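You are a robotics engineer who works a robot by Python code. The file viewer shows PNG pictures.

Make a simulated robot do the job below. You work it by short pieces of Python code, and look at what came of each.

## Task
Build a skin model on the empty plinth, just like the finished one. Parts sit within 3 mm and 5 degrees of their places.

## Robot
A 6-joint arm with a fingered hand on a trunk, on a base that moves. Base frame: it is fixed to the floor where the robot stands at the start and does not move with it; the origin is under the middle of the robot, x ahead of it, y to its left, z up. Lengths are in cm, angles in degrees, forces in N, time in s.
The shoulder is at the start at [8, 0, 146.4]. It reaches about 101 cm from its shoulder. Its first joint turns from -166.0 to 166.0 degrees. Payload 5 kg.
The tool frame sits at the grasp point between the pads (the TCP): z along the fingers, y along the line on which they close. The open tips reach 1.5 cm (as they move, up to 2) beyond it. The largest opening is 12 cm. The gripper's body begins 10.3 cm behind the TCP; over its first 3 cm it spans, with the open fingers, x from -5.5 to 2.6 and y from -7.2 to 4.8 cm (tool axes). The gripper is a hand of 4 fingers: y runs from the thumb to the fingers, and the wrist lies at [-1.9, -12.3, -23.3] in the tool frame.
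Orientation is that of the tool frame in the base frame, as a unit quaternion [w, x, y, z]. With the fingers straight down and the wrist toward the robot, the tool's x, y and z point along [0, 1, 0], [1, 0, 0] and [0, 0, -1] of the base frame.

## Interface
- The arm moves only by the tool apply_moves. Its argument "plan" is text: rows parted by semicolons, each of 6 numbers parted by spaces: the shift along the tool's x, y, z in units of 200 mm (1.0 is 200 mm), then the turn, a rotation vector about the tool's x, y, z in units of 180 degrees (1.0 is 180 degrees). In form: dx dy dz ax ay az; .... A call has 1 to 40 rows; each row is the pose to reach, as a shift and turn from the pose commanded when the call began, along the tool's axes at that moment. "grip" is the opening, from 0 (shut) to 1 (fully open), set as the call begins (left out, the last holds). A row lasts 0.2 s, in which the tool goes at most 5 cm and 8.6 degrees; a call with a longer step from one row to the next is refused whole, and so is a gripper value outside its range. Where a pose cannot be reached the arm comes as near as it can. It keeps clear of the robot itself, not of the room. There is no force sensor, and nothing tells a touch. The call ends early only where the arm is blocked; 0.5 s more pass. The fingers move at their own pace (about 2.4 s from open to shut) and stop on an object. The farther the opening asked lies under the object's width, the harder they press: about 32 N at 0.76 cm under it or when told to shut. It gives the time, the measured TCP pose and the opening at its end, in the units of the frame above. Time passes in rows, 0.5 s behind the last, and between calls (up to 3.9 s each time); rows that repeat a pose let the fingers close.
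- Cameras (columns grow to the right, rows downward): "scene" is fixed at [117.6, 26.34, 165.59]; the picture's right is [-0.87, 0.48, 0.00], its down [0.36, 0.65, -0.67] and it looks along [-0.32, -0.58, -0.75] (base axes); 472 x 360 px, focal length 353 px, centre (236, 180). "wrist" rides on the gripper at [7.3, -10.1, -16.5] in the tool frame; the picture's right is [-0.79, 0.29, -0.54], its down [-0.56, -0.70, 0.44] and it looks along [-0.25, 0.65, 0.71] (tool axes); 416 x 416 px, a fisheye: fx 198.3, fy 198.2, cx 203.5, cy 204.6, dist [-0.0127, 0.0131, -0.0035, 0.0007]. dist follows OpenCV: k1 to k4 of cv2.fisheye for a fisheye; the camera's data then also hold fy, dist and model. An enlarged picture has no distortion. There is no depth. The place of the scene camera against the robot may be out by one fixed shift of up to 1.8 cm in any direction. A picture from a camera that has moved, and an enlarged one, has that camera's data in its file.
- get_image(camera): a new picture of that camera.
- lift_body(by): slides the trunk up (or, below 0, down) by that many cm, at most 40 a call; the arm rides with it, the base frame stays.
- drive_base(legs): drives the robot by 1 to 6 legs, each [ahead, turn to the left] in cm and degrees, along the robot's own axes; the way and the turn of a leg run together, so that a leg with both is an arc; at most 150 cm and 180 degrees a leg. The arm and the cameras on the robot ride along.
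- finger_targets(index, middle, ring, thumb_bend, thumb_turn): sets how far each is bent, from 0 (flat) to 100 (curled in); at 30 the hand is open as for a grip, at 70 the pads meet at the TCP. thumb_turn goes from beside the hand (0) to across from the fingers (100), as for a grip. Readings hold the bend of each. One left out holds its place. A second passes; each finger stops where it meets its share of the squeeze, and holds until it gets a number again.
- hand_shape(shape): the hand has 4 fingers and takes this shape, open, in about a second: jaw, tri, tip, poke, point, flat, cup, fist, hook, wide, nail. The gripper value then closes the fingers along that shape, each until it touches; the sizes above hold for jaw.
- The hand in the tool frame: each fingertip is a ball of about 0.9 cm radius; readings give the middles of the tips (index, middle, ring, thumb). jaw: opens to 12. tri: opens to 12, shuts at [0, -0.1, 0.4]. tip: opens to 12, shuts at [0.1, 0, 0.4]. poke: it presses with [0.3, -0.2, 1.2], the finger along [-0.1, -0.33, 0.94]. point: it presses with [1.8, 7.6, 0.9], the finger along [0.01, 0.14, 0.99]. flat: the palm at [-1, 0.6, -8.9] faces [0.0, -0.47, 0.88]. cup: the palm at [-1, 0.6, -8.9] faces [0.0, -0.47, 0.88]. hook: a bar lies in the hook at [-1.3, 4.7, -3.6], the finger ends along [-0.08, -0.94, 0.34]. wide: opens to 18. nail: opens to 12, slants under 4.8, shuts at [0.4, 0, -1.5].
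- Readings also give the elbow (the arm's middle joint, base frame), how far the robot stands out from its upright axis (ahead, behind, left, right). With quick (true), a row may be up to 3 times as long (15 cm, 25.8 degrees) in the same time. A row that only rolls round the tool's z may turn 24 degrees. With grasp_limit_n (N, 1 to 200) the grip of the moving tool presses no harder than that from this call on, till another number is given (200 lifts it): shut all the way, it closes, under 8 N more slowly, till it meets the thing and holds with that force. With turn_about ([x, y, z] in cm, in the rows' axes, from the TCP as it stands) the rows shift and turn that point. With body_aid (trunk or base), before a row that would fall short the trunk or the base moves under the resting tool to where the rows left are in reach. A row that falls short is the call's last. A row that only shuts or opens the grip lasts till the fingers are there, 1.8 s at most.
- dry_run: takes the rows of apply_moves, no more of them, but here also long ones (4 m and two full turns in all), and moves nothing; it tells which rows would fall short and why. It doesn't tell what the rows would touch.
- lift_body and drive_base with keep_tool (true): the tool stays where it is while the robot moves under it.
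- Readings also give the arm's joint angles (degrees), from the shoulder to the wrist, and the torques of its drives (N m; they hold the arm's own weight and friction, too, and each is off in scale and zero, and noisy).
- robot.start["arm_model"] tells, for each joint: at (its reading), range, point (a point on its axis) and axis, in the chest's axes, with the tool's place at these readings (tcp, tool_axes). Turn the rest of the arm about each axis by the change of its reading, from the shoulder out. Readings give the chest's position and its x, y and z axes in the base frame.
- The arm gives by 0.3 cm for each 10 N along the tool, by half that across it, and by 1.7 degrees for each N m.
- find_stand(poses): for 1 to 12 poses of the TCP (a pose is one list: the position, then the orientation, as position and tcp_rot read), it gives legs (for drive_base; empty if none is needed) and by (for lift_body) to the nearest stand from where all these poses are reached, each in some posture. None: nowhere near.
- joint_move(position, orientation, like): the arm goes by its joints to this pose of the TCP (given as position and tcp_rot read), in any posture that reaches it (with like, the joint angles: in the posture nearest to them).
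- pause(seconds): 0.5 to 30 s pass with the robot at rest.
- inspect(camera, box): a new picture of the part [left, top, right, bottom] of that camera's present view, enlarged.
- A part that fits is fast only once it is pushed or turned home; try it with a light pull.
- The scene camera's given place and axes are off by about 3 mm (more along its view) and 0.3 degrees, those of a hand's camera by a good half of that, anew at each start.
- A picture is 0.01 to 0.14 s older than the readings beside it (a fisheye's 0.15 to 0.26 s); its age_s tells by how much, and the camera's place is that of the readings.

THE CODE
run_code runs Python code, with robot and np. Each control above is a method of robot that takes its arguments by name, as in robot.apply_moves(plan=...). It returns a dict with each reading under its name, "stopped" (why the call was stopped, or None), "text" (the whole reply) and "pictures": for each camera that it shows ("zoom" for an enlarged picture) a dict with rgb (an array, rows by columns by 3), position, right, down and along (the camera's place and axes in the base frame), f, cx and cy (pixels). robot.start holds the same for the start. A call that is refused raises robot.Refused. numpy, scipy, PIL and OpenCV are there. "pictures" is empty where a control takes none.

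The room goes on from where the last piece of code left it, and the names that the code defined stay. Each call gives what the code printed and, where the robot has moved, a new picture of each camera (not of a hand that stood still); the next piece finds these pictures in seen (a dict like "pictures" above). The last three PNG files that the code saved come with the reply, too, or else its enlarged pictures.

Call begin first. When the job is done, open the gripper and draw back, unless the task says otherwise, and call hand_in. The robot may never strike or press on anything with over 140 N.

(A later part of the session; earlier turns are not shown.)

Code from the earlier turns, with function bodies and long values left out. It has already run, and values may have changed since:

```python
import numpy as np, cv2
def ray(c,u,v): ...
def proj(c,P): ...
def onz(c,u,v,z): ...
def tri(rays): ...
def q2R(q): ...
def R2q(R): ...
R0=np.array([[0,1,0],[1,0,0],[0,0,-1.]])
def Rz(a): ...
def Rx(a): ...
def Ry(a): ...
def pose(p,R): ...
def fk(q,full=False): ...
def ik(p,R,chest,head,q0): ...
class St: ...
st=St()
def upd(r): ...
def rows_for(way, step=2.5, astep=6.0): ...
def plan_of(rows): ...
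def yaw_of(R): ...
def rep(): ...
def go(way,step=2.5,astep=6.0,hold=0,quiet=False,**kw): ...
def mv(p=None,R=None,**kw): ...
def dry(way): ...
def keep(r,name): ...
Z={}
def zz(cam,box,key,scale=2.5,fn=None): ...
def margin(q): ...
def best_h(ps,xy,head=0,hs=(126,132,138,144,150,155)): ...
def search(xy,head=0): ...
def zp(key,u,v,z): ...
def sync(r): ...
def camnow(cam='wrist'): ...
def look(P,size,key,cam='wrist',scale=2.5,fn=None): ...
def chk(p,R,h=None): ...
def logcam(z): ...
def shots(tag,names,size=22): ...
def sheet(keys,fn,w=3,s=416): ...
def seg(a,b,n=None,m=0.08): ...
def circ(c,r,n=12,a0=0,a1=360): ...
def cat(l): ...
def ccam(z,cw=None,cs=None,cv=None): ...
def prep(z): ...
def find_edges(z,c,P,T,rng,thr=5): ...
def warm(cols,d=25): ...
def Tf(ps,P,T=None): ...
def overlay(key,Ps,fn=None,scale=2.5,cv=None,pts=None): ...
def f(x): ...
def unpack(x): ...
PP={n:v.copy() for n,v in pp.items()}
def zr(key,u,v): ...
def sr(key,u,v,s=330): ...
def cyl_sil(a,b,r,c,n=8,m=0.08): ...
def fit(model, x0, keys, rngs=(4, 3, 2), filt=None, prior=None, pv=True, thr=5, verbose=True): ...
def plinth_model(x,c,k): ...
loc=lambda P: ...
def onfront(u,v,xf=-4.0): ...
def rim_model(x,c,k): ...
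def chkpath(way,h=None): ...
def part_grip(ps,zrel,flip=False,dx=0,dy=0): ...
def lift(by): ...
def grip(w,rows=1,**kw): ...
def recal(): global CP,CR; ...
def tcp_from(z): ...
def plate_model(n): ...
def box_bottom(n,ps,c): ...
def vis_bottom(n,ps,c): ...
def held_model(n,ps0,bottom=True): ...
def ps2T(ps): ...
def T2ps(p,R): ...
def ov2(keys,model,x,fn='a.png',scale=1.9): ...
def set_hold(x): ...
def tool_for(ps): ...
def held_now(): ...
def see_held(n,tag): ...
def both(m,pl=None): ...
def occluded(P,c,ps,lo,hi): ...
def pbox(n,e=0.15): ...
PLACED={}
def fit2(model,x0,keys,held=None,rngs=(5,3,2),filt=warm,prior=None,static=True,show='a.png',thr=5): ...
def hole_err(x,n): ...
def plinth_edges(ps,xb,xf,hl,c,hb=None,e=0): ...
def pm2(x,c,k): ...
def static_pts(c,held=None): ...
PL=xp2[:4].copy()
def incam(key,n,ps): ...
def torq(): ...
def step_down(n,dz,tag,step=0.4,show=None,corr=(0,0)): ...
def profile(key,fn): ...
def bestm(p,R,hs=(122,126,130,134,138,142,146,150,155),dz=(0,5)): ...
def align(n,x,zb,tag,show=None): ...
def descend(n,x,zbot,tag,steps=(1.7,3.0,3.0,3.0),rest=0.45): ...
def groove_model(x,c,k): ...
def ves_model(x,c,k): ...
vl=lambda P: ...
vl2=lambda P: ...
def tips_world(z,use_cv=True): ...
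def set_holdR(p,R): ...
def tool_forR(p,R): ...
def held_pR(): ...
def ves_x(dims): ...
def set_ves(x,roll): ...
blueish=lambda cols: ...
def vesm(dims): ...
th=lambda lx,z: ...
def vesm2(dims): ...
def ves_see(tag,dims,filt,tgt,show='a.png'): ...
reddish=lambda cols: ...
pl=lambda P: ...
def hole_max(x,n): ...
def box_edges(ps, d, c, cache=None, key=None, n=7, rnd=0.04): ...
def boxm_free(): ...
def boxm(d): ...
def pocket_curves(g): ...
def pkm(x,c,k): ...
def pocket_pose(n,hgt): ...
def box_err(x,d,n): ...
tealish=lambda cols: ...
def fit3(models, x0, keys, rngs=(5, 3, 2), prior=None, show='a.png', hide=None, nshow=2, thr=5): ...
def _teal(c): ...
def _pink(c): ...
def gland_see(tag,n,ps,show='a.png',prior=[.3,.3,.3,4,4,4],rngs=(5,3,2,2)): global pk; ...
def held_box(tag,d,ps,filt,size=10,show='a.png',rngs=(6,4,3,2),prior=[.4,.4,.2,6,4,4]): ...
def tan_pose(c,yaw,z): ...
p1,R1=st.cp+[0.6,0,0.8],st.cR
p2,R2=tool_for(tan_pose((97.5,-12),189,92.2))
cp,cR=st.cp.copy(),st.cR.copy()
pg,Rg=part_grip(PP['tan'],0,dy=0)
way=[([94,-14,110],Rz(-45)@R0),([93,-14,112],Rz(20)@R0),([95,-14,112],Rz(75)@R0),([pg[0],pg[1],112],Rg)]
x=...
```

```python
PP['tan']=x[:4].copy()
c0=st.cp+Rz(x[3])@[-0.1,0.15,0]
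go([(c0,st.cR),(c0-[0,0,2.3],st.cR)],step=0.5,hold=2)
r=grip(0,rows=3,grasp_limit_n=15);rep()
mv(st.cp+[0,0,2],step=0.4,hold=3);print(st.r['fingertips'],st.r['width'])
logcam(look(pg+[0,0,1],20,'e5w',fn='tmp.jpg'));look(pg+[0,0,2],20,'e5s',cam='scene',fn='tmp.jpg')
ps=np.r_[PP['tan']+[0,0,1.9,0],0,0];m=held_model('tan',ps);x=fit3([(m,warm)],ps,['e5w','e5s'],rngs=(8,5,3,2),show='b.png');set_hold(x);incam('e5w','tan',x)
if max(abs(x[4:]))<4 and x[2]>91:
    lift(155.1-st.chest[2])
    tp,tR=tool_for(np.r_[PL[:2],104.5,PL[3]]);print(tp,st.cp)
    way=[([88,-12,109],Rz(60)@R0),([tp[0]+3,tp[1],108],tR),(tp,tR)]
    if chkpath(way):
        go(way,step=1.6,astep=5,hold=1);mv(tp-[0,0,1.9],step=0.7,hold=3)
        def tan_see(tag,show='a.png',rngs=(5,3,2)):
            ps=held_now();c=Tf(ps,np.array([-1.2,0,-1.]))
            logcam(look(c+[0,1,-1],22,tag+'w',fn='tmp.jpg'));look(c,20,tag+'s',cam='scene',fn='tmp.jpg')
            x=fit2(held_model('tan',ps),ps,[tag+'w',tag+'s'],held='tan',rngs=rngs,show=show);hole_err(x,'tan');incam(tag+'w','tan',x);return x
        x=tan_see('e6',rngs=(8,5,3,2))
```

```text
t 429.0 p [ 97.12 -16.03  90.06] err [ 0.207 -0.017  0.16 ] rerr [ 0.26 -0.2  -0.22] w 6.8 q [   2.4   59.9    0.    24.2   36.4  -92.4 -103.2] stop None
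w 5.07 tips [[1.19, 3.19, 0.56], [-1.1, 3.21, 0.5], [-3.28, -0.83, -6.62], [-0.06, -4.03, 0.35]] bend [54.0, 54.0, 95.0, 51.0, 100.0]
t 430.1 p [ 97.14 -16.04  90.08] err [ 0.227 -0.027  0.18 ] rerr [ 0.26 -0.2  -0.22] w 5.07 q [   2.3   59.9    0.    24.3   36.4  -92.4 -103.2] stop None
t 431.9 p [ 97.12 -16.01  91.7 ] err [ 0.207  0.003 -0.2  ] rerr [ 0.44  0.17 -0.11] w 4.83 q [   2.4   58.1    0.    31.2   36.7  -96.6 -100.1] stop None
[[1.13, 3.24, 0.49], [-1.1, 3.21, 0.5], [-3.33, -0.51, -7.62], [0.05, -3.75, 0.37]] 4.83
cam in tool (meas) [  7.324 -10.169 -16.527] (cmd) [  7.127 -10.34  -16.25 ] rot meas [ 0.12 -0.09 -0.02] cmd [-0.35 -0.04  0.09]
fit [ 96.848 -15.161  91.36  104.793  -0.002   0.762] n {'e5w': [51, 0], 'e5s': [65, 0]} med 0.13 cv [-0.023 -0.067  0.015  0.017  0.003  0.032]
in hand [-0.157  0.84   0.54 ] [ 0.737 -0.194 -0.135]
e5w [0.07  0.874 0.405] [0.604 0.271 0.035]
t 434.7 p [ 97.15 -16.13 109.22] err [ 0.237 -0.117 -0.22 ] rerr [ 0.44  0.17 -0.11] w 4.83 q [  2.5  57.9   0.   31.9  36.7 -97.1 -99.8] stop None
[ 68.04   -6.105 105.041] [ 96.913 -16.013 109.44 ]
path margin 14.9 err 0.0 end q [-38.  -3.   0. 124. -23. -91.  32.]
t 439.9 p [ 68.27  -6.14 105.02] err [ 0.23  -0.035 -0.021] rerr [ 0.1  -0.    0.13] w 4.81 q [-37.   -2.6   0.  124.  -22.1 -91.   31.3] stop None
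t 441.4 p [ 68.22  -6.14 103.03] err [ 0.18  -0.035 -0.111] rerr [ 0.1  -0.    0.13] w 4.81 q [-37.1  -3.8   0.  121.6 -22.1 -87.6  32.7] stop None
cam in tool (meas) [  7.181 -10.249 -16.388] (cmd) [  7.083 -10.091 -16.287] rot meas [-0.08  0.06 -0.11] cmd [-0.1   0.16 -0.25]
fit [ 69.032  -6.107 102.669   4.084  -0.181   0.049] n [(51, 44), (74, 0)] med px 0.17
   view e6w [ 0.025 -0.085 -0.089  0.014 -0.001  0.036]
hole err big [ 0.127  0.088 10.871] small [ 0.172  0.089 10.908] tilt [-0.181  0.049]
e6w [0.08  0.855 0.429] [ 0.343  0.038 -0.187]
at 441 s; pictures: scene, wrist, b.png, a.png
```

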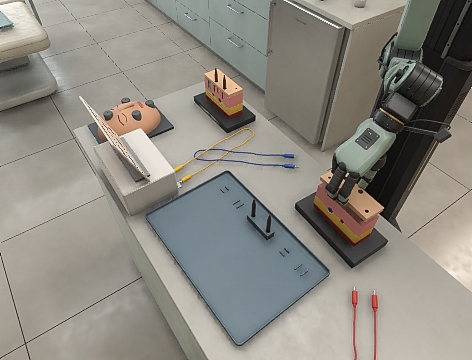

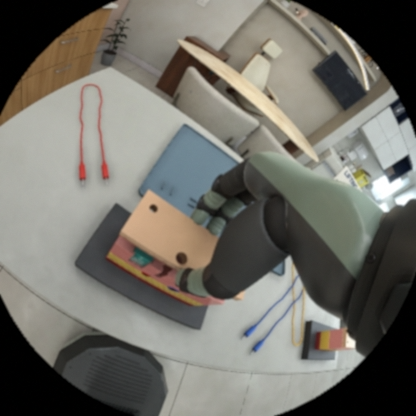

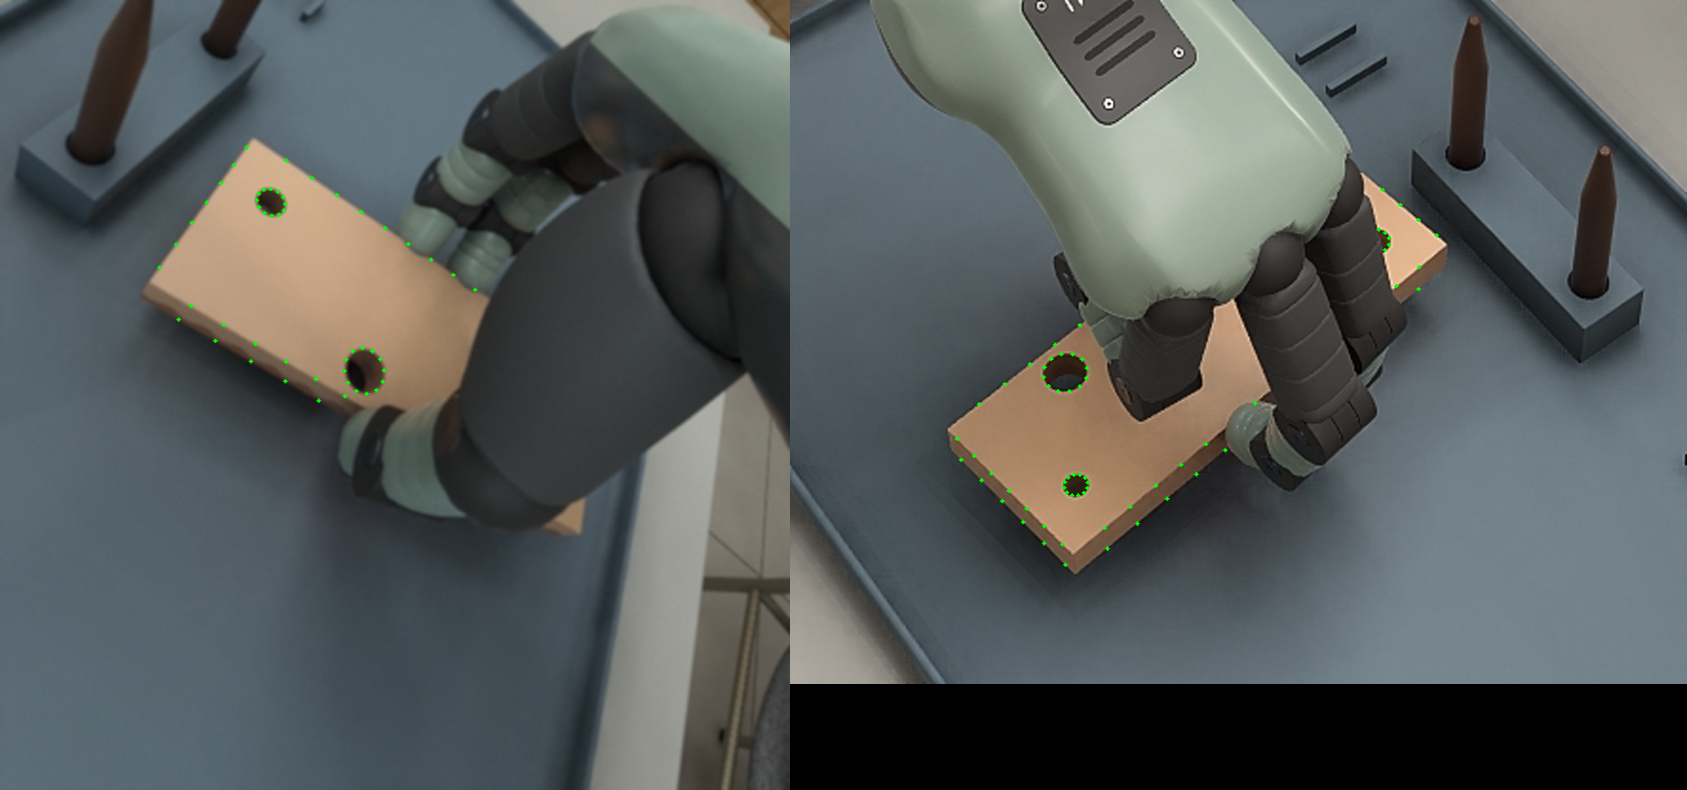

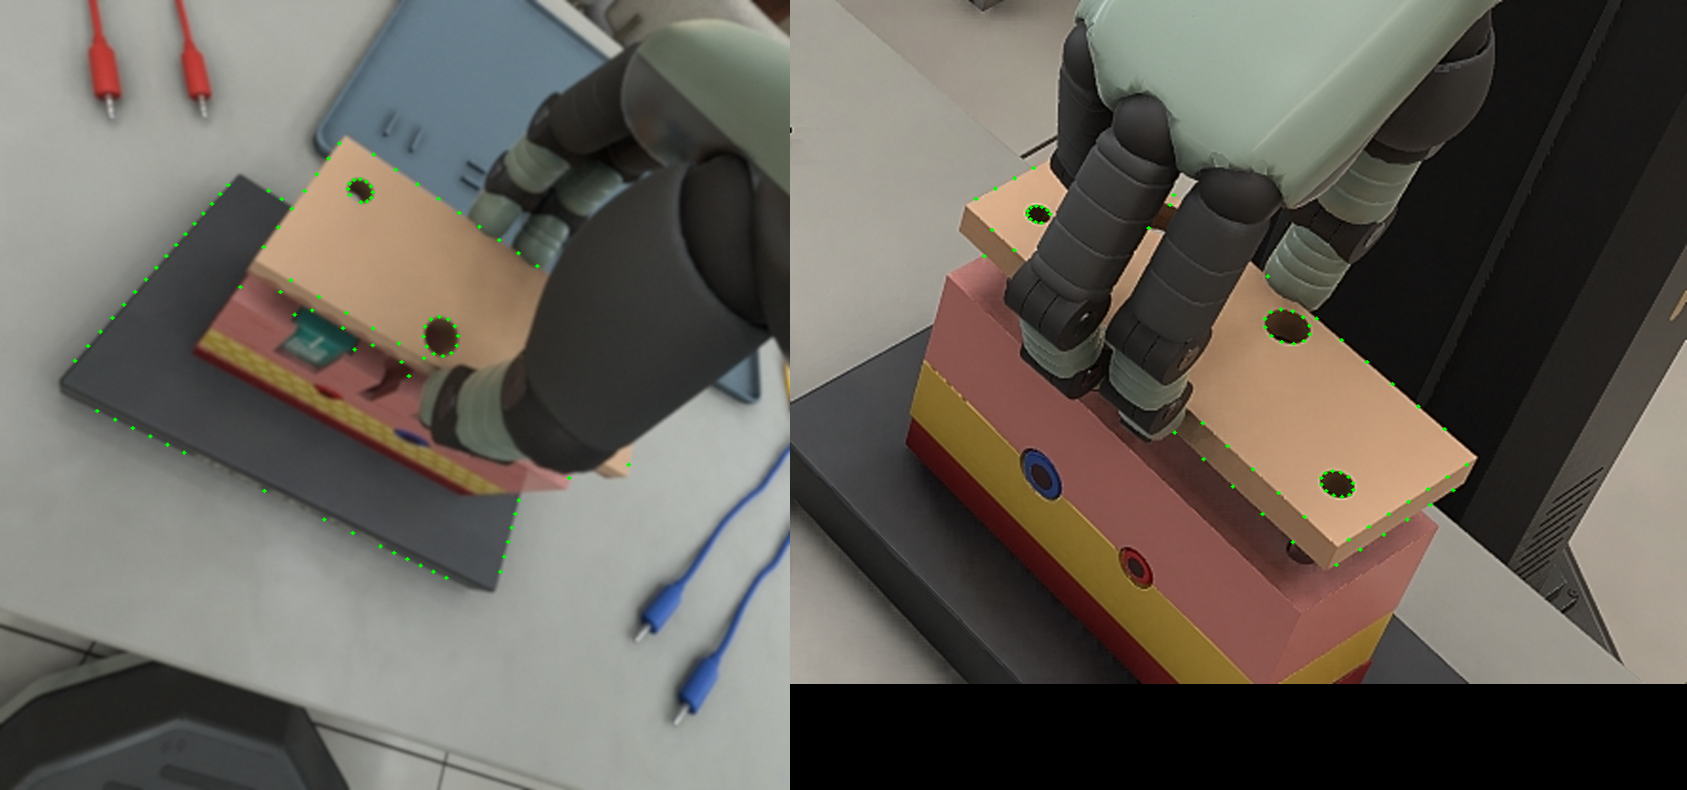

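```python
tgt=Tf(PL,np.array([-0.01,-0.025,0]))
for i in range(3):
    set_hold(x);mv(*tool_for(np.r_[tgt[:2],100.65-0.08*i+1.2,PL[3]-0.1]),step=0.3,astep=0.7,hold=3)
    x=tan_see('e7%d'%i,show=None)
    if hole_max(x,'tan')<0.08 and max(abs(x[4:]))<0.8: break
if hole_max(x,'tan')<0.11:
    set_hold(x);mv(st.cp-[0,0,x[2]-1.2-99.55],step=0.15,hold=2);print(torq())
    x=tan_see('e8')
```

```text
in hand [-0.066  0.991  0.469] [ 0.56  -0.133  0.084]
t 442.6 p [ 68.01  -6.13 102.3 ] err [ 0.123  0.098 -0.021] rerr [ 0.41 -0.26 -0.03] w 4.81 q [-37.2  -4.6   0.  120.9 -22.3 -86.1  34. ] stop None
cam in tool (meas) [  7.165 -10.147 -16.409] (cmd) [  7.15  -10.097 -16.386] rot meas [ 0.12  0.01 -0.11] cmd [-0.17  0.4  -0.08]
fit [ 68.9    -6.174 101.884   3.647   0.161  -0.191] n [(52, 40), (75, 0)] med px 0.17
   view e70w [ 0.025 -0.051 -0.02   0.024  0.041 -0.021]
hole err big [ 0.042  0.037 10.12 ] small [-0.004  0.038 10.089] tilt [ 0.161 -0.191]
e70w [0.078 0.865 0.436] [ 0.223 -0.166 -0.18 ]
in hand [-0.007  1.015  0.435] [ 0.709 -0.333 -0.036]
t 444.7 p [ 68.13  -6.31 101.06] err [ 0.243 -0.082 -0.127] rerr [ 0.41 -0.26 -0.03] w 4.81 q [-37.1  -5.2   0.  119.5 -22.4 -84.2  34.7] stop None
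[-0.03  7.49 -3.19 11.08 -0.59  1.59  0.41]
cam in tool (meas) [  7.344 -10.276 -16.44 ] (cmd) [  7.142 -10.117 -16.31 ] rot meas [-0.01 -0.05 -0.04] cmd [-0.3   0.34 -0.  ]
fit [ 68.879  -6.263 100.736   3.62    0.183  -0.171] n [(51, 37), (69, 0)] med px 0.15
   view e8w [ 0.089 -0.018 -0.066  0.023 -0.01  -0.008]
hole err big [ 0.017 -0.049  8.974] small [-0.035 -0.049  8.938] tilt [ 0.183 -0.171]
e8w [0.082 0.854 0.432] [ 0.363  0.141 -0.148]
at 445 s; pictures: scene, wrist, a.png
```

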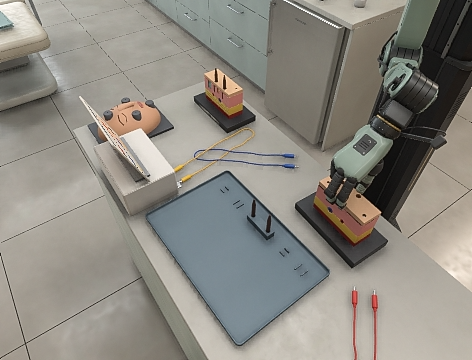

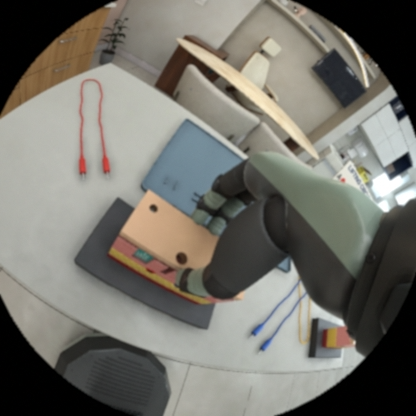

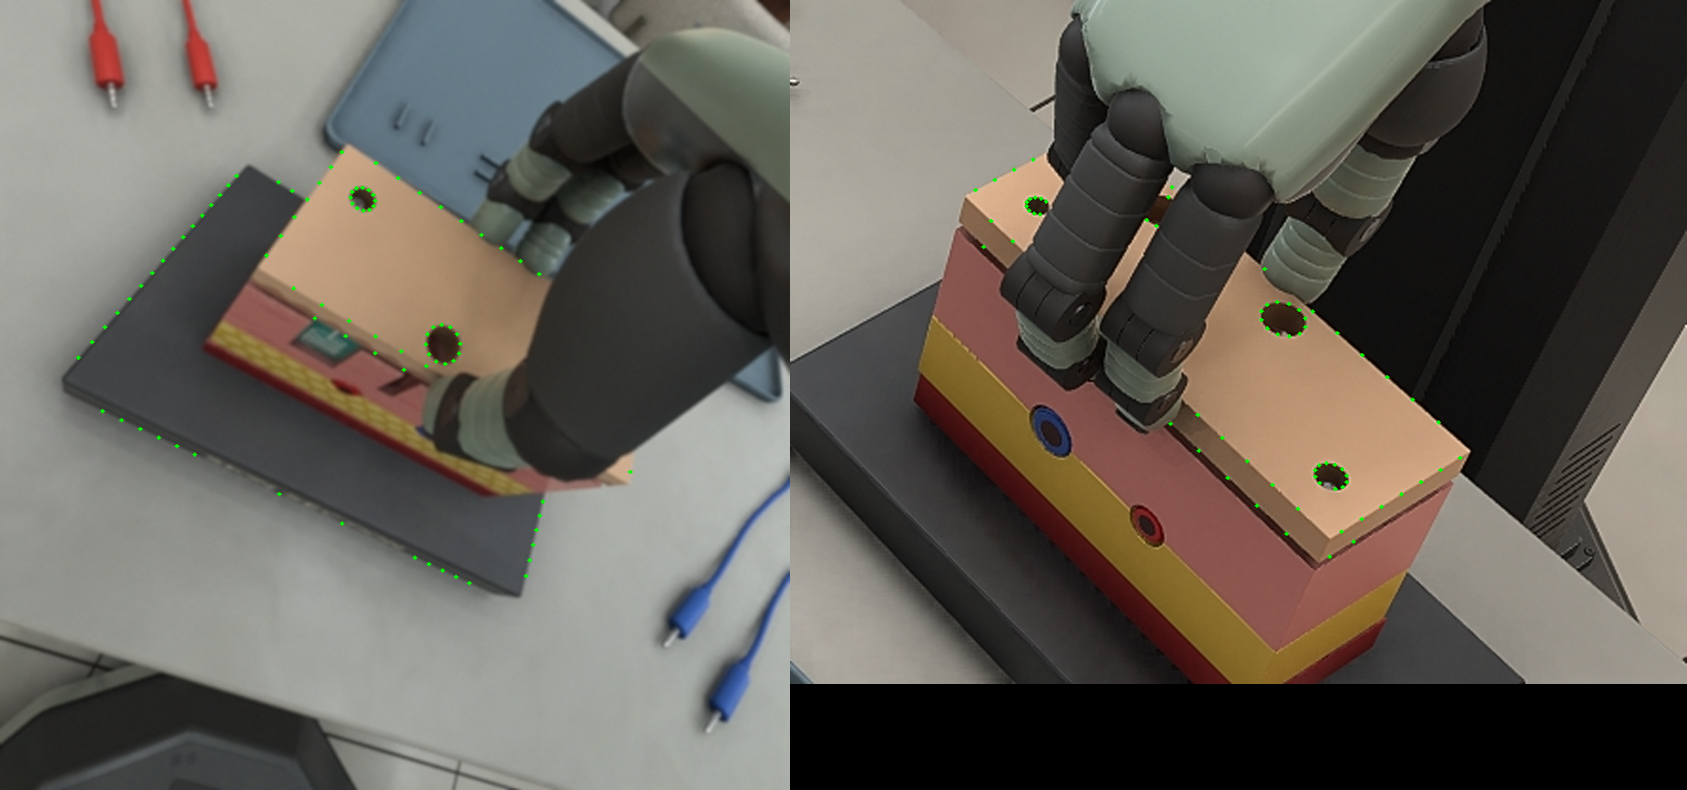

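```python
print(st.cp, st.p)
r=mv(st.cp-np.array([0,0,0.39]),step=0.15,hold=2)
print(st.cp, st.p)
print(torq())
```

```text
[ 67.887  -6.228 101.187] [ 68.13  -6.31 101.06]
t 445.8 p [ 68.06  -6.32 100.71] err [ 0.173 -0.092 -0.087] rerr [ 0.41 -0.26 -0.03] w 4.82 q [-37.1  -5.3   0.  118.9 -22.4 -83.6  35. ] stop None
[ 67.887  -6.228 100.797] [ 68.06  -6.32 100.71]
[ 0.75  7.99 -1.99 10.25 -0.58  1.24  0.2 ]
at 446 s; pictures: scene, wrist
```

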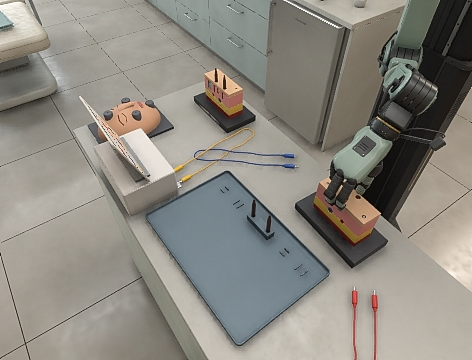

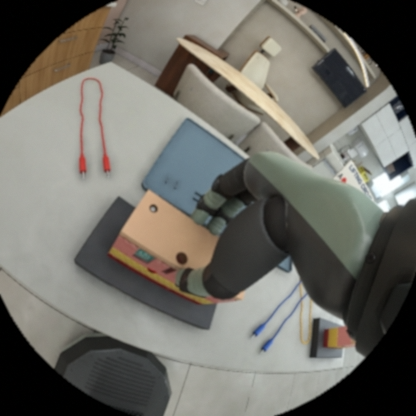

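```python
x=tan_see('t9')
print(x)
```

```text
cam in tool (meas) [  7.312 -10.257 -16.54 ] (cmd) [  7.104 -10.17  -16.45 ] rot meas [ 0.03 -0.03 -0.04] cmd [-0.26  0.36 -0.  ]
fit [ 68.907  -6.233 100.367   3.705   0.01   -0.036] n [(51, 37), (69, 0)] med px 0.14
   view t9w [ 0.008 -0.058  0.06   0.047 -0.005  0.002]
hole err big [ 0.035 -0.024  8.588] small [ 0.001 -0.024  8.586] tilt [ 0.01  -0.036]
t9w [0.085 0.83  0.404] [0.351 0.389 0.003]
[ 68.907  -6.233 100.367   3.705   0.01   -0.036]
at 446 s; pictures: a.png
```

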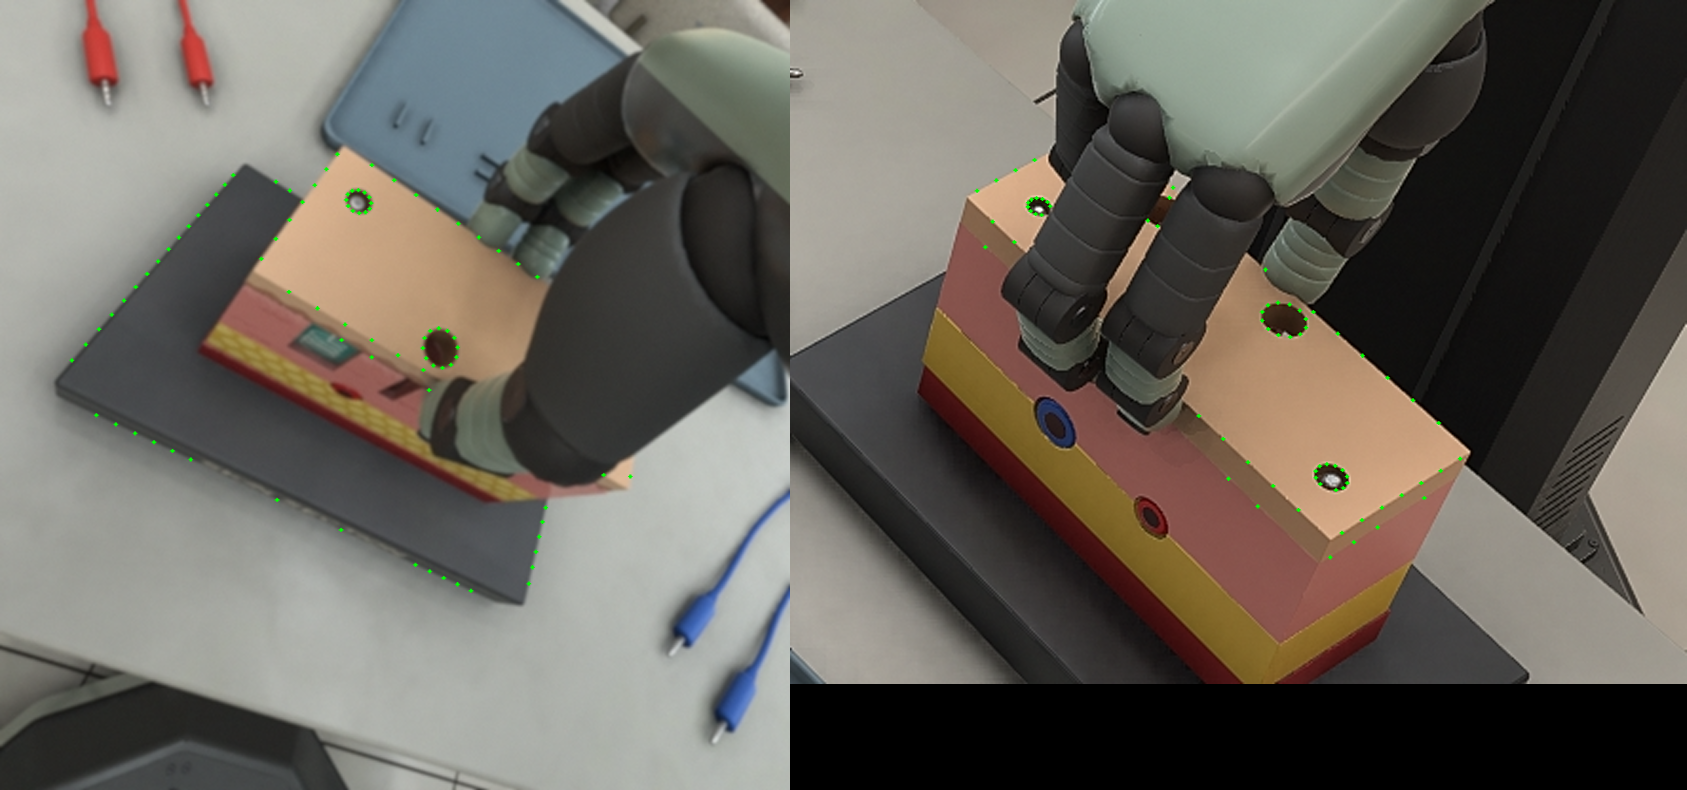

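```python
grip(7.2,rows=2)
mv(st.cp+np.array([0,0,7.]),step=1.5)
mv([70,-13,111],Rz(4)@R0,hold=2)
look(Tf(x,np.array([-1.2,0,-3.])),24,'f1w',fn='tmp.jpg');look(Tf(x,np.array([-1.2,0,-3.])),22,'f1s',cam='scene',fn='tmp.jpg')
tn=fit3([(held_model('tan',x,bottom=False),None)],x,['f1w','f1s'])
PLACED['tan']=tn
look([86,-15.8,93],16,'h_s',cam='scene');look([86,-15.8,93],18,'h_w')
```

```text
w 7.11 tips [[1.05, 4.48, 0.51], [-1.02, 4.59, 0.49], [-3.27, -0.69, -6.64], [0.02, -4.62, 0.3]] bend [46.0, 46.0, 95.0, 46.0, 99.0]
t 449.0 p [ 68.11  -6.35 107.74] err [ 0.223 -0.122 -0.057] rerr [ 0.49 -0.34 -0.03] w 7.11 q [-37.   -1.3   0.  127.4 -22.3 -95.   30.2] stop None
t 450.7 p [ 70.08 -13.16 110.82] err [ 0.08 -0.16 -0.18] rerr [ 0.17 -0.16 -0.11] w 7.11 q [-24.6  -1.8   0.  134.1 -15.4 -97.7  19.1] stop None
fit [ 68.857  -6.226 100.347   3.712   0.067   0.029] n {'f1w': [89, 56], 'f1s': [89, 0]} med 0.17 cv [ 0.077 -0.04  -0.096 -0.088 -0.069 -0.063]
at 451 s; pictures: scene, wrist, a.png, h_s.png, h_w.png
```

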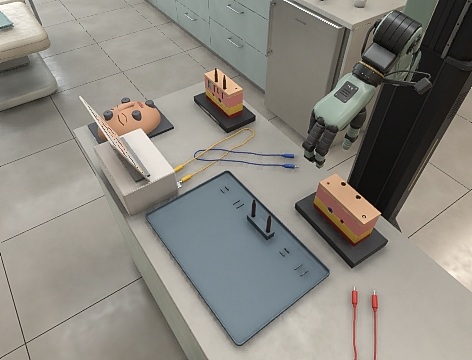

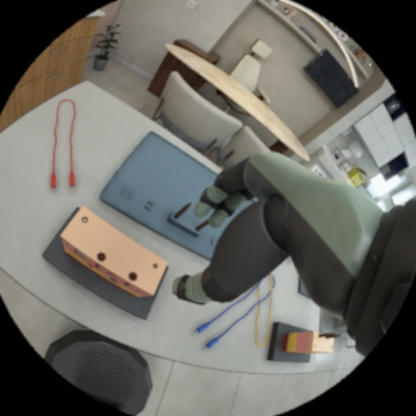

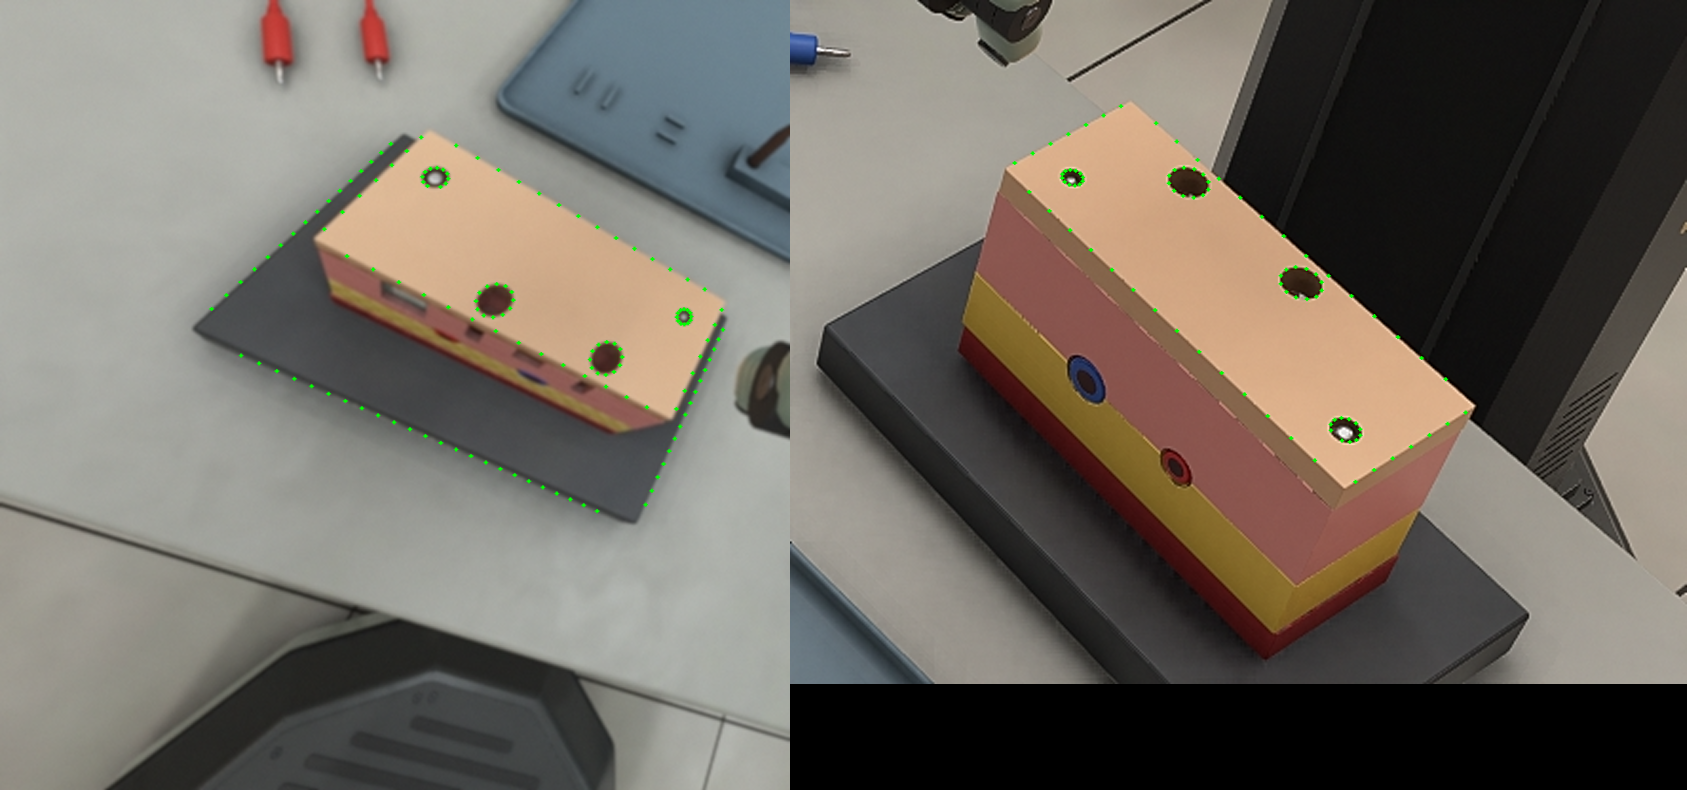

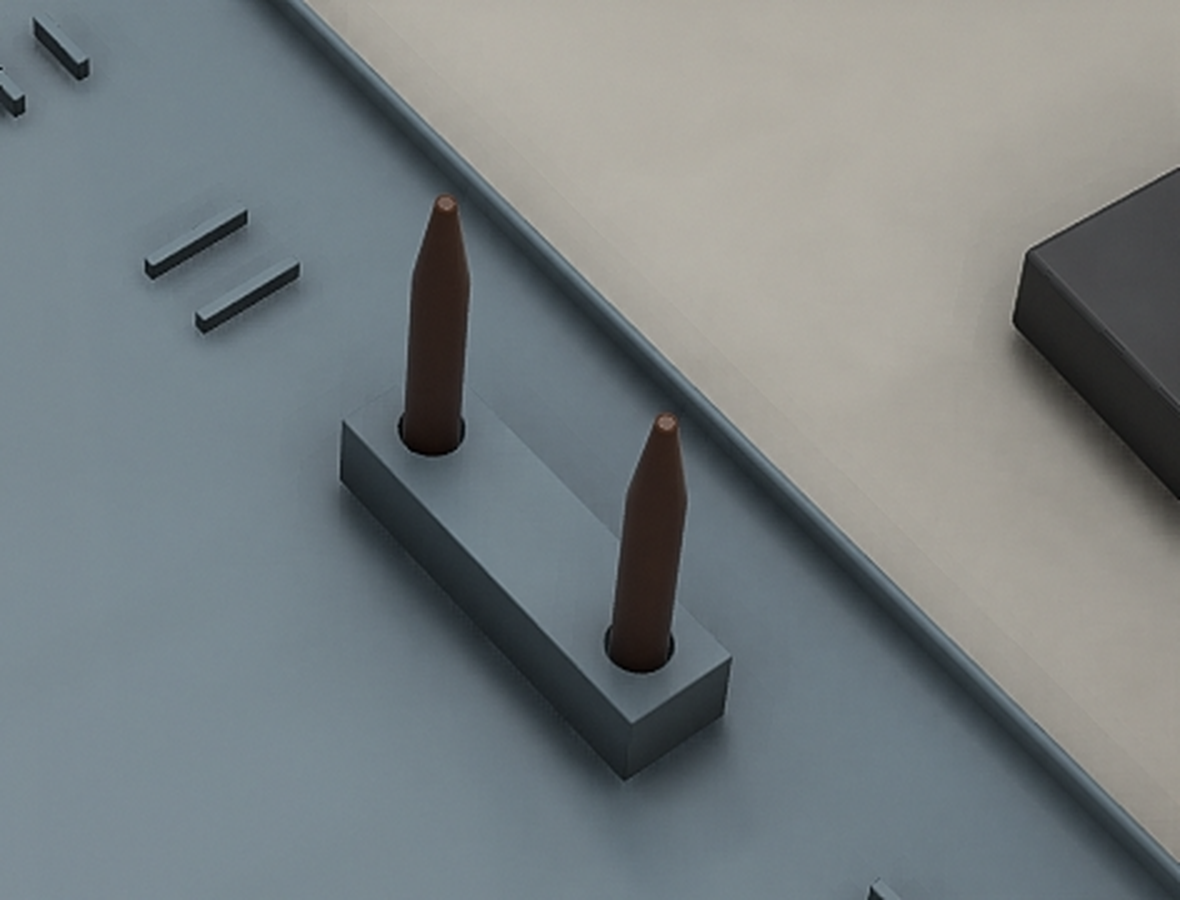

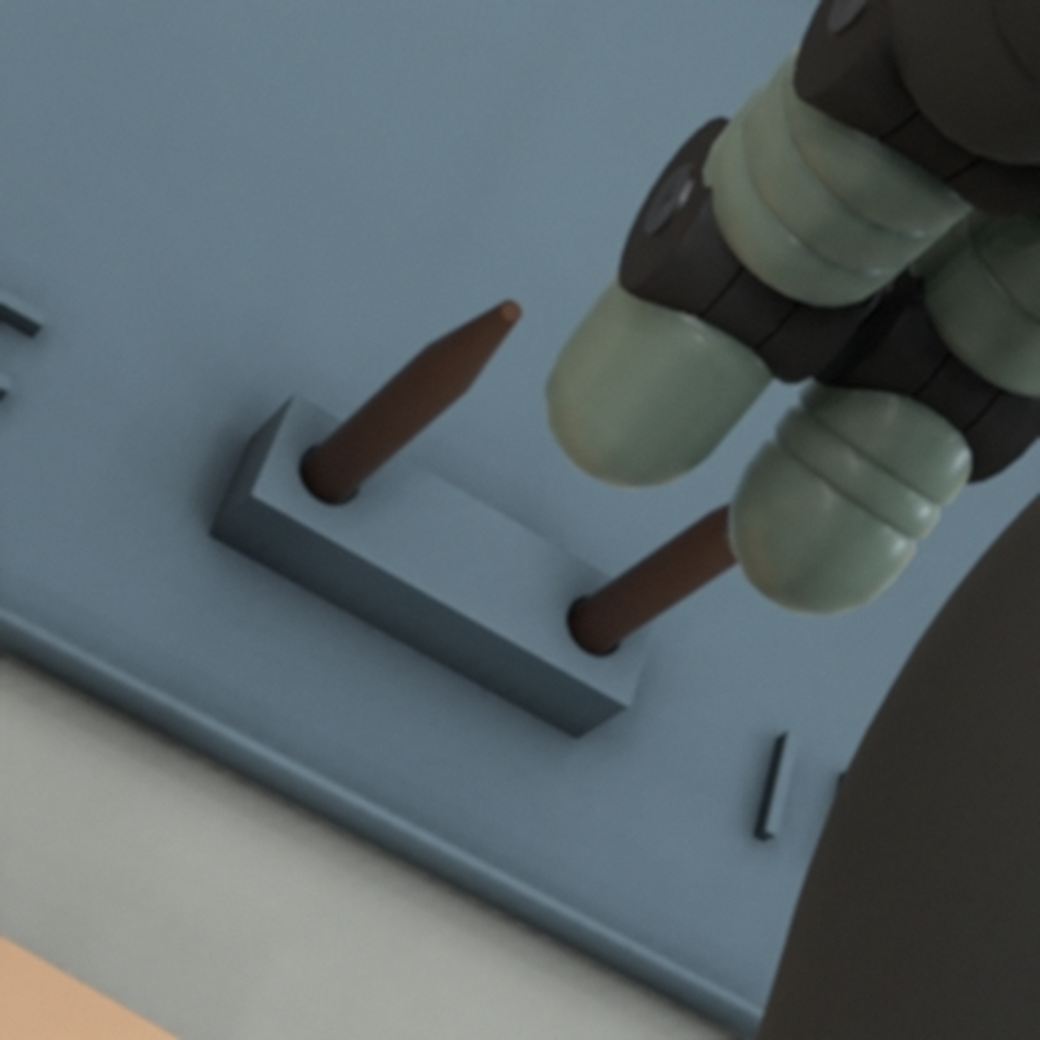

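```python
mv([75,-22,110],Rz(4)@R0,hold=2)
look([86,-15.8,93],18,'h_w2')
look([69.7,-65.4,99],22,'smp_s',cam='scene')
```

```text
t 452.3 p [ 75.31 -21.99 109.88] err [ 0.31  0.01 -0.12] rerr [ 0.09 -0.24 -0.11] w 7.11 q [ -5.6  -0.4   0.  130.7  -4.1 -93.3   5.4] stop None
at 452 s; pictures: scene, wrist, h_w2.png, smp_s.png
```

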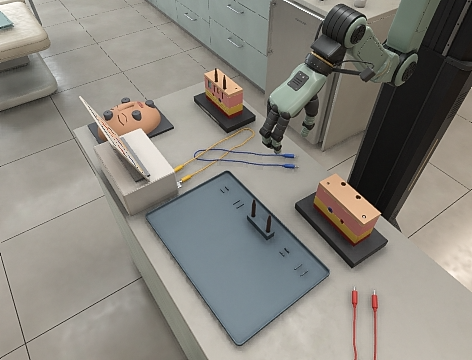

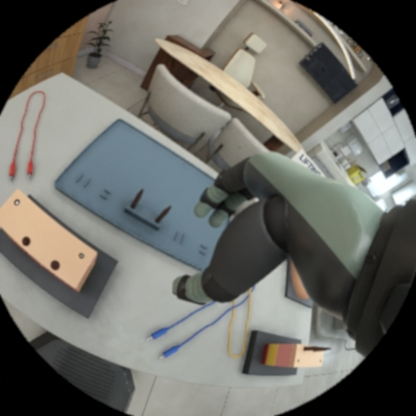

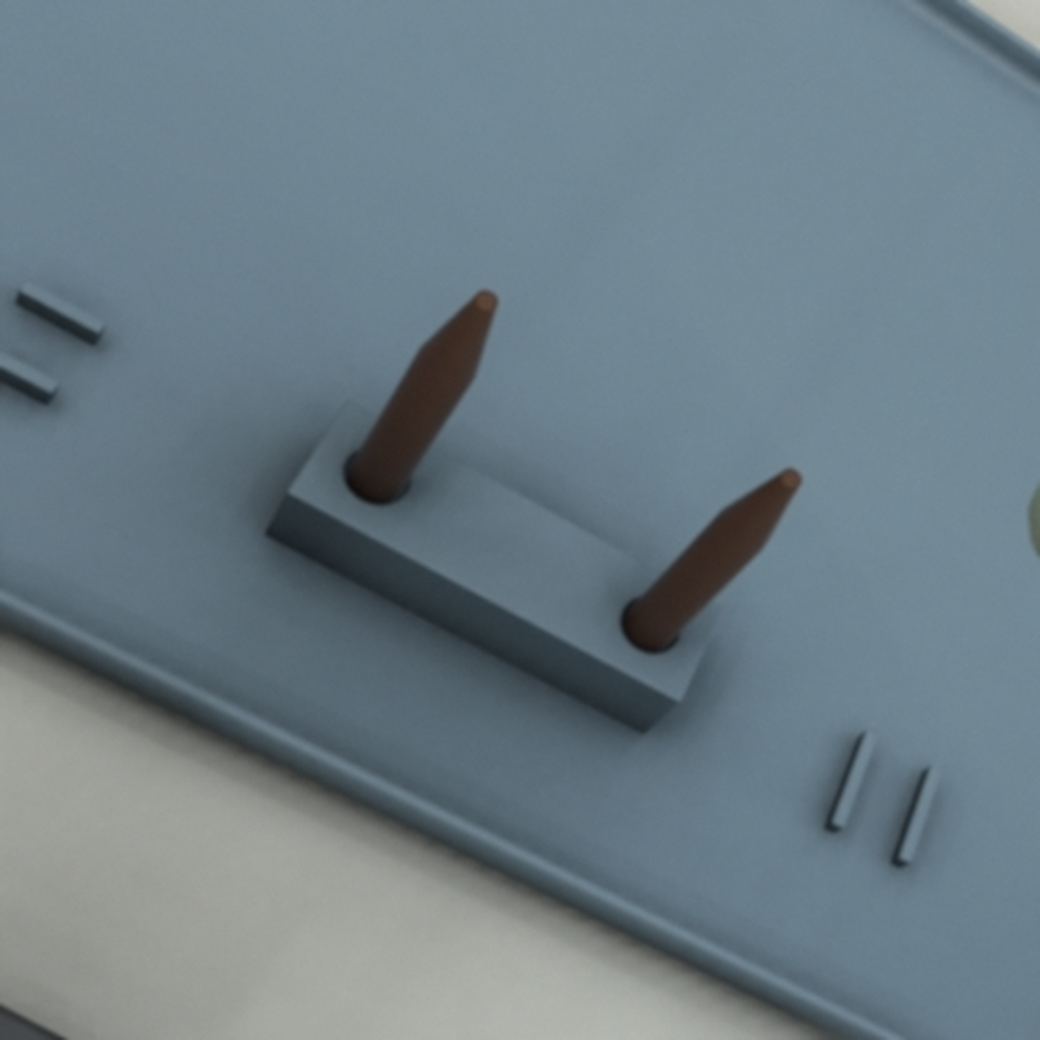

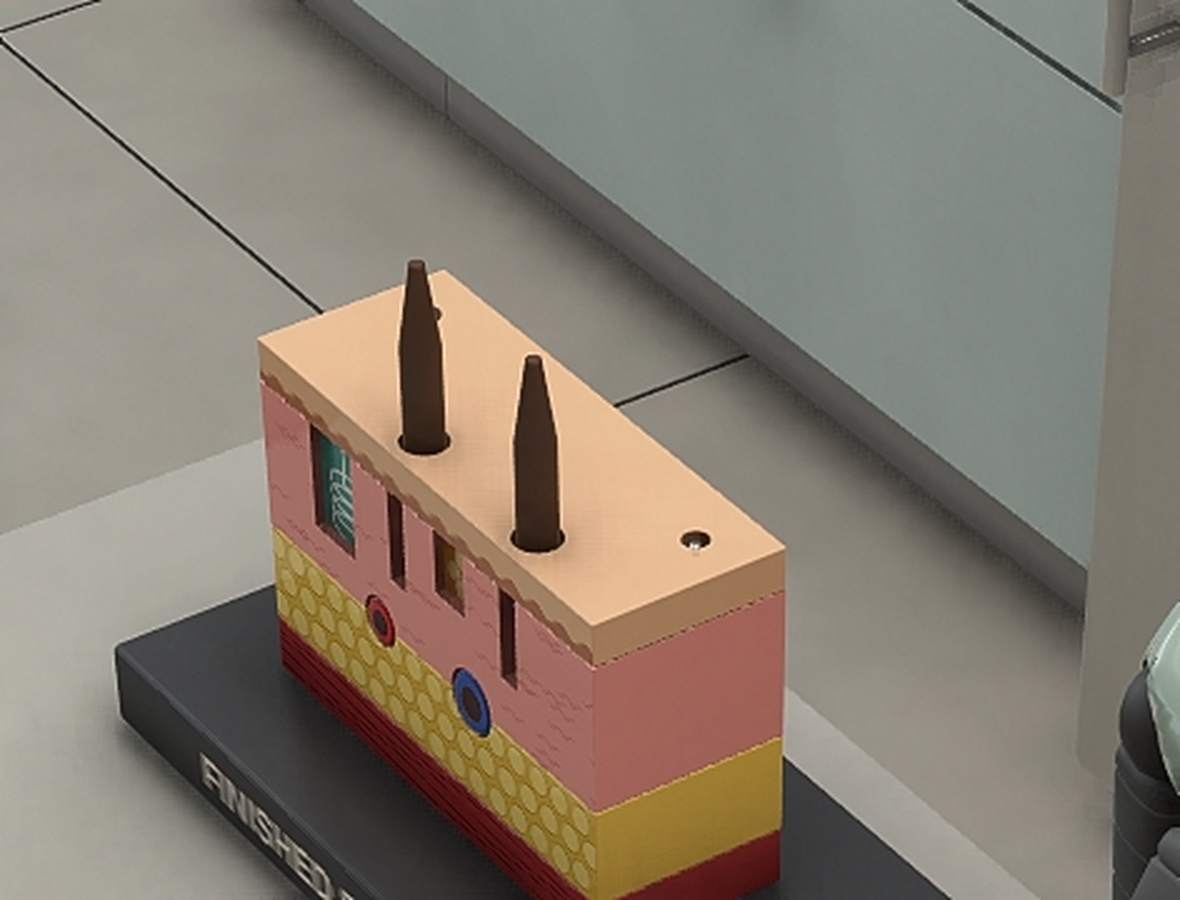

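```python
t1,e1=tri([zr('h_s',666,422),zr('h_w2',486,301),zr('h_w',511,312)]);t2,e2=tri([zr('h_s',446,203),zr('h_w2',790,479)])
b1,f1=tri([zr('h_s',639,645),zr('h_w2',377,476),zr('h_w',329,474)]);b2,f2=tri([zr('h_s',432,429),zr('h_w2',651,625),zr('h_w',596,626)])
print(t1,e1,t2,e2,b1,f1,b2,f2)
HG=np.array([0.5,2.0,0.18])
def hair_axis(x):
    a=np.array([np.tan(np.radians(x[3])),np.tan(np.radians(x[4])),1.]);return a/np.linalg.norm(a)
def hairm(x,c,hg=None,s0=0,s1=6.3,tip=True):
    r,tl,rt=HG if hg is None else hg
    t=np.array(x[:3]);a=hair_axis(x);L=[]
    L.append(cyl_sil(t-a*max(s0,2.2),t-a*s1,r,c,n=12,m=0.02))
    if tip:
        v=t-a*tl/2-c['position'];v/=np.linalg.norm(v);e1=np.cross(a,v);e1/=np.linalg.norm(e1);e2=np.cross(e1,a)
        k=(r-rt)/tl; sp=k*(v@a)/(v@e2)  # normal = cos*e1 + sin*e2 + k*a
        sp=-sp;cp=np.sqrt(1-sp*sp)
        for sg in(1,-1):
            u=sg*cp*e1+sp*e2;L.append(seg(t+rt*u,t-a*tl+r*u,5,0.12))
        th=np.radians([40,65,90,115,140]);u=np.cos(th)[:,None]*e1+np.sin(th)[:,None]*e2
        L.append((t+rt*u,-np.sin(th)[:,None]*e1+np.cos(th)[:,None]*e2))
    return cat(L)
brown=lambda cols: np.maximum((cols[0][:,0]-cols[0][:,2])/(cols[0][:,0]+1),(cols[1][:,0]-cols[1][:,2])/(cols[1][:,0]+1))>0.12
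def init(t,b): d=t-b;return np.r_[t,np.degrees(np.arctan(d[:2]/d[2]))]
xh=fit3([(lambda x,c,k:hairm(x[:5],c,x[10:13]),brown),(lambda x,c,k:hairm(x[5:10],c,x[10:13]),brown)],np.r_[init(t1,b1),init(t2,b2),HG],['h_w2','h_s'],rngs=(3,2,2),thr=3)
HG=xh[10:13].copy();H1=xh[:5].copy();H2=xh[5:10].copy()
```

```text
[ 85.625 -12.869  97.083] [0.05, 0.082, 0.042] [ 86.448 -18.834  97.025] [0.054, 0.054] [ 85.645 -12.851  90.287] [0.026, 0.072, 0.055] [ 86.48  -18.82   90.307] [0.01, 0.066, 0.059]
fit [ 85.671 -12.895  97.038   0.19    0.08   86.505 -18.87   97.036   0.345   0.025   0.523   2.228   0.182] n {'h_w2': [39, 39, 0], 'h_s': [39, 39, 0]} med 0.11 cv [ 0.053  0.004  0.028 -0.013  0.056  0.028]
at 452 s; pictures: a.png
```

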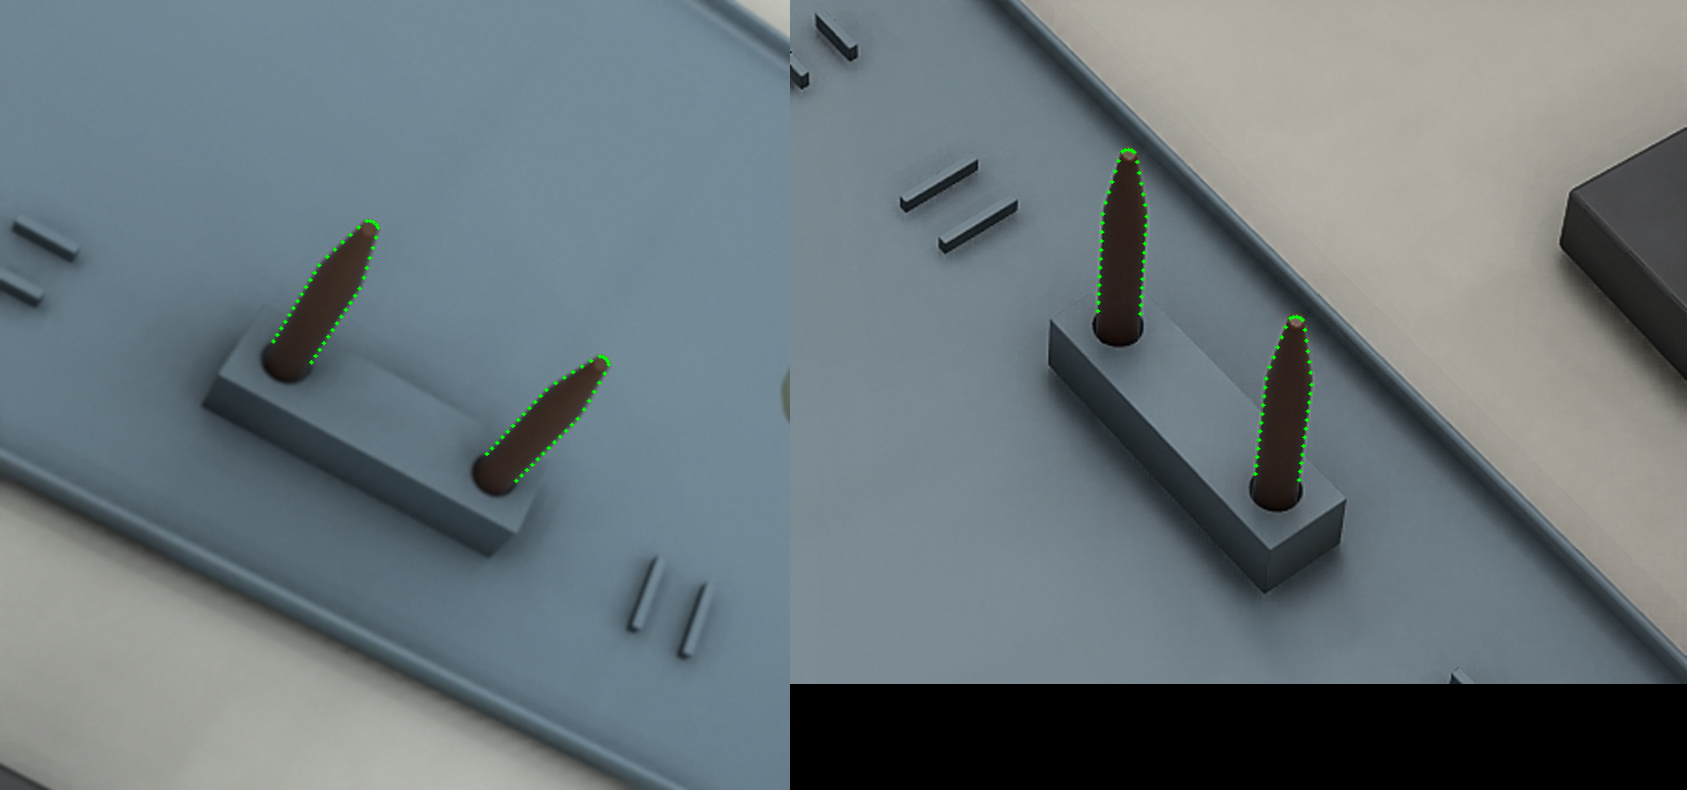

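```python
RH=Rz(4)@R0
def hair_tcp(H,d=2.45):
    a=hair_axis(H);return np.array(H[:3])-a*d-RH@np.array([0,0.2,0])
pg=hair_tcp(H2);print(pg,chk(pg,RH),chk(pg+[0,0,14],RH))
mv(pg+[0,0,9],RH,grip=3.4/12)
mv(pg+[0,0,4.5],step=1.5,hold=2)
print(st.r['fingertips'])
def hair_see(tag,H,s0=2.2,s1=6.3,tip=True,size=14,rngs=(4,3,2),prior=None,dz=4,show='a.png'):
    c=np.array(H[:3])-hair_axis(H)*dz
    logcam(look(c,size,tag+'w',fn='tmp.jpg'));look(c,size,tag+'s',cam='scene',fn='tmp.jpg')
    return fit3([(lambda x,c,k:hairm(x,c,None,s0,s1,tip),brown)],H,[tag+'w',tag+'s'],rngs=rngs,thr=3,prior=prior,show=show)
xx=hair_see('h2a',H2,size=16,dz=2)
print(tips_world(Z['h2aw']))
```

```text
[ 86.291 -18.885  94.586] (array([ -7.,   8.,   0.,  94.,  -6., -65.,   9.]), np.float64(0.0), np.float64(45.8)) (array([ -7.,  13.,   0., 111.,  -5., -87.,   7.]), np.float64(0.0), np.float64(27.6))
t 453.9 p [ 86.55 -18.88 103.48] err [ 0.259  0.005 -0.106] rerr [ 0.08  0.08 -0.27] w 3.34 q [ -7.   10.8   0.  104.9  -5.  -79.1   7.7] stop None
t 455.2 p [ 86.6  -19.06  98.91] err [ 0.309 -0.175 -0.176] rerr [ 0.16  0.01 -0.19] w 3.43 q [ -7.    9.    0.   99.3  -5.2 -71.5   8.4] stop None
[[1.1, 2.61, 0.56], [-1.09, 2.62, 0.51], [-3.23, -0.95, -6.59], [-0.01, -2.68, 0.27]]
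cam in tool (meas) [  7.422 -10.371 -16.41 ] (cmd) [  7.213 -10.052 -16.254] rot meas [-0.17  0.02 -0.1 ] cmd [-0.17  0.18  0.09]
fit [ 86.47  -18.919  96.993   0.178  -0.195] n {'h2aw': [37, 0], 'h2as': [39, 0]} med 0.1 cv [ 0.085  0.038 -0.064 -0.032  0.041 -0.01 ]
(array([ 86.389, -19.016,  99.01 ]), array([[-0.068,  0.998,  0.003],
       [ 0.998,  0.068,  0.003],
       [ 0.002,  0.003, -1.   ]]), array([[ 88.92 , -17.74 ,  98.46 ],
       [ 89.078, -19.924,  98.505],
       [ 85.641, -22.319, 105.59 ],
       [ 83.716, -19.207,  98.732]]))
at 455 s; pictures: scene, wrist, a.png
```

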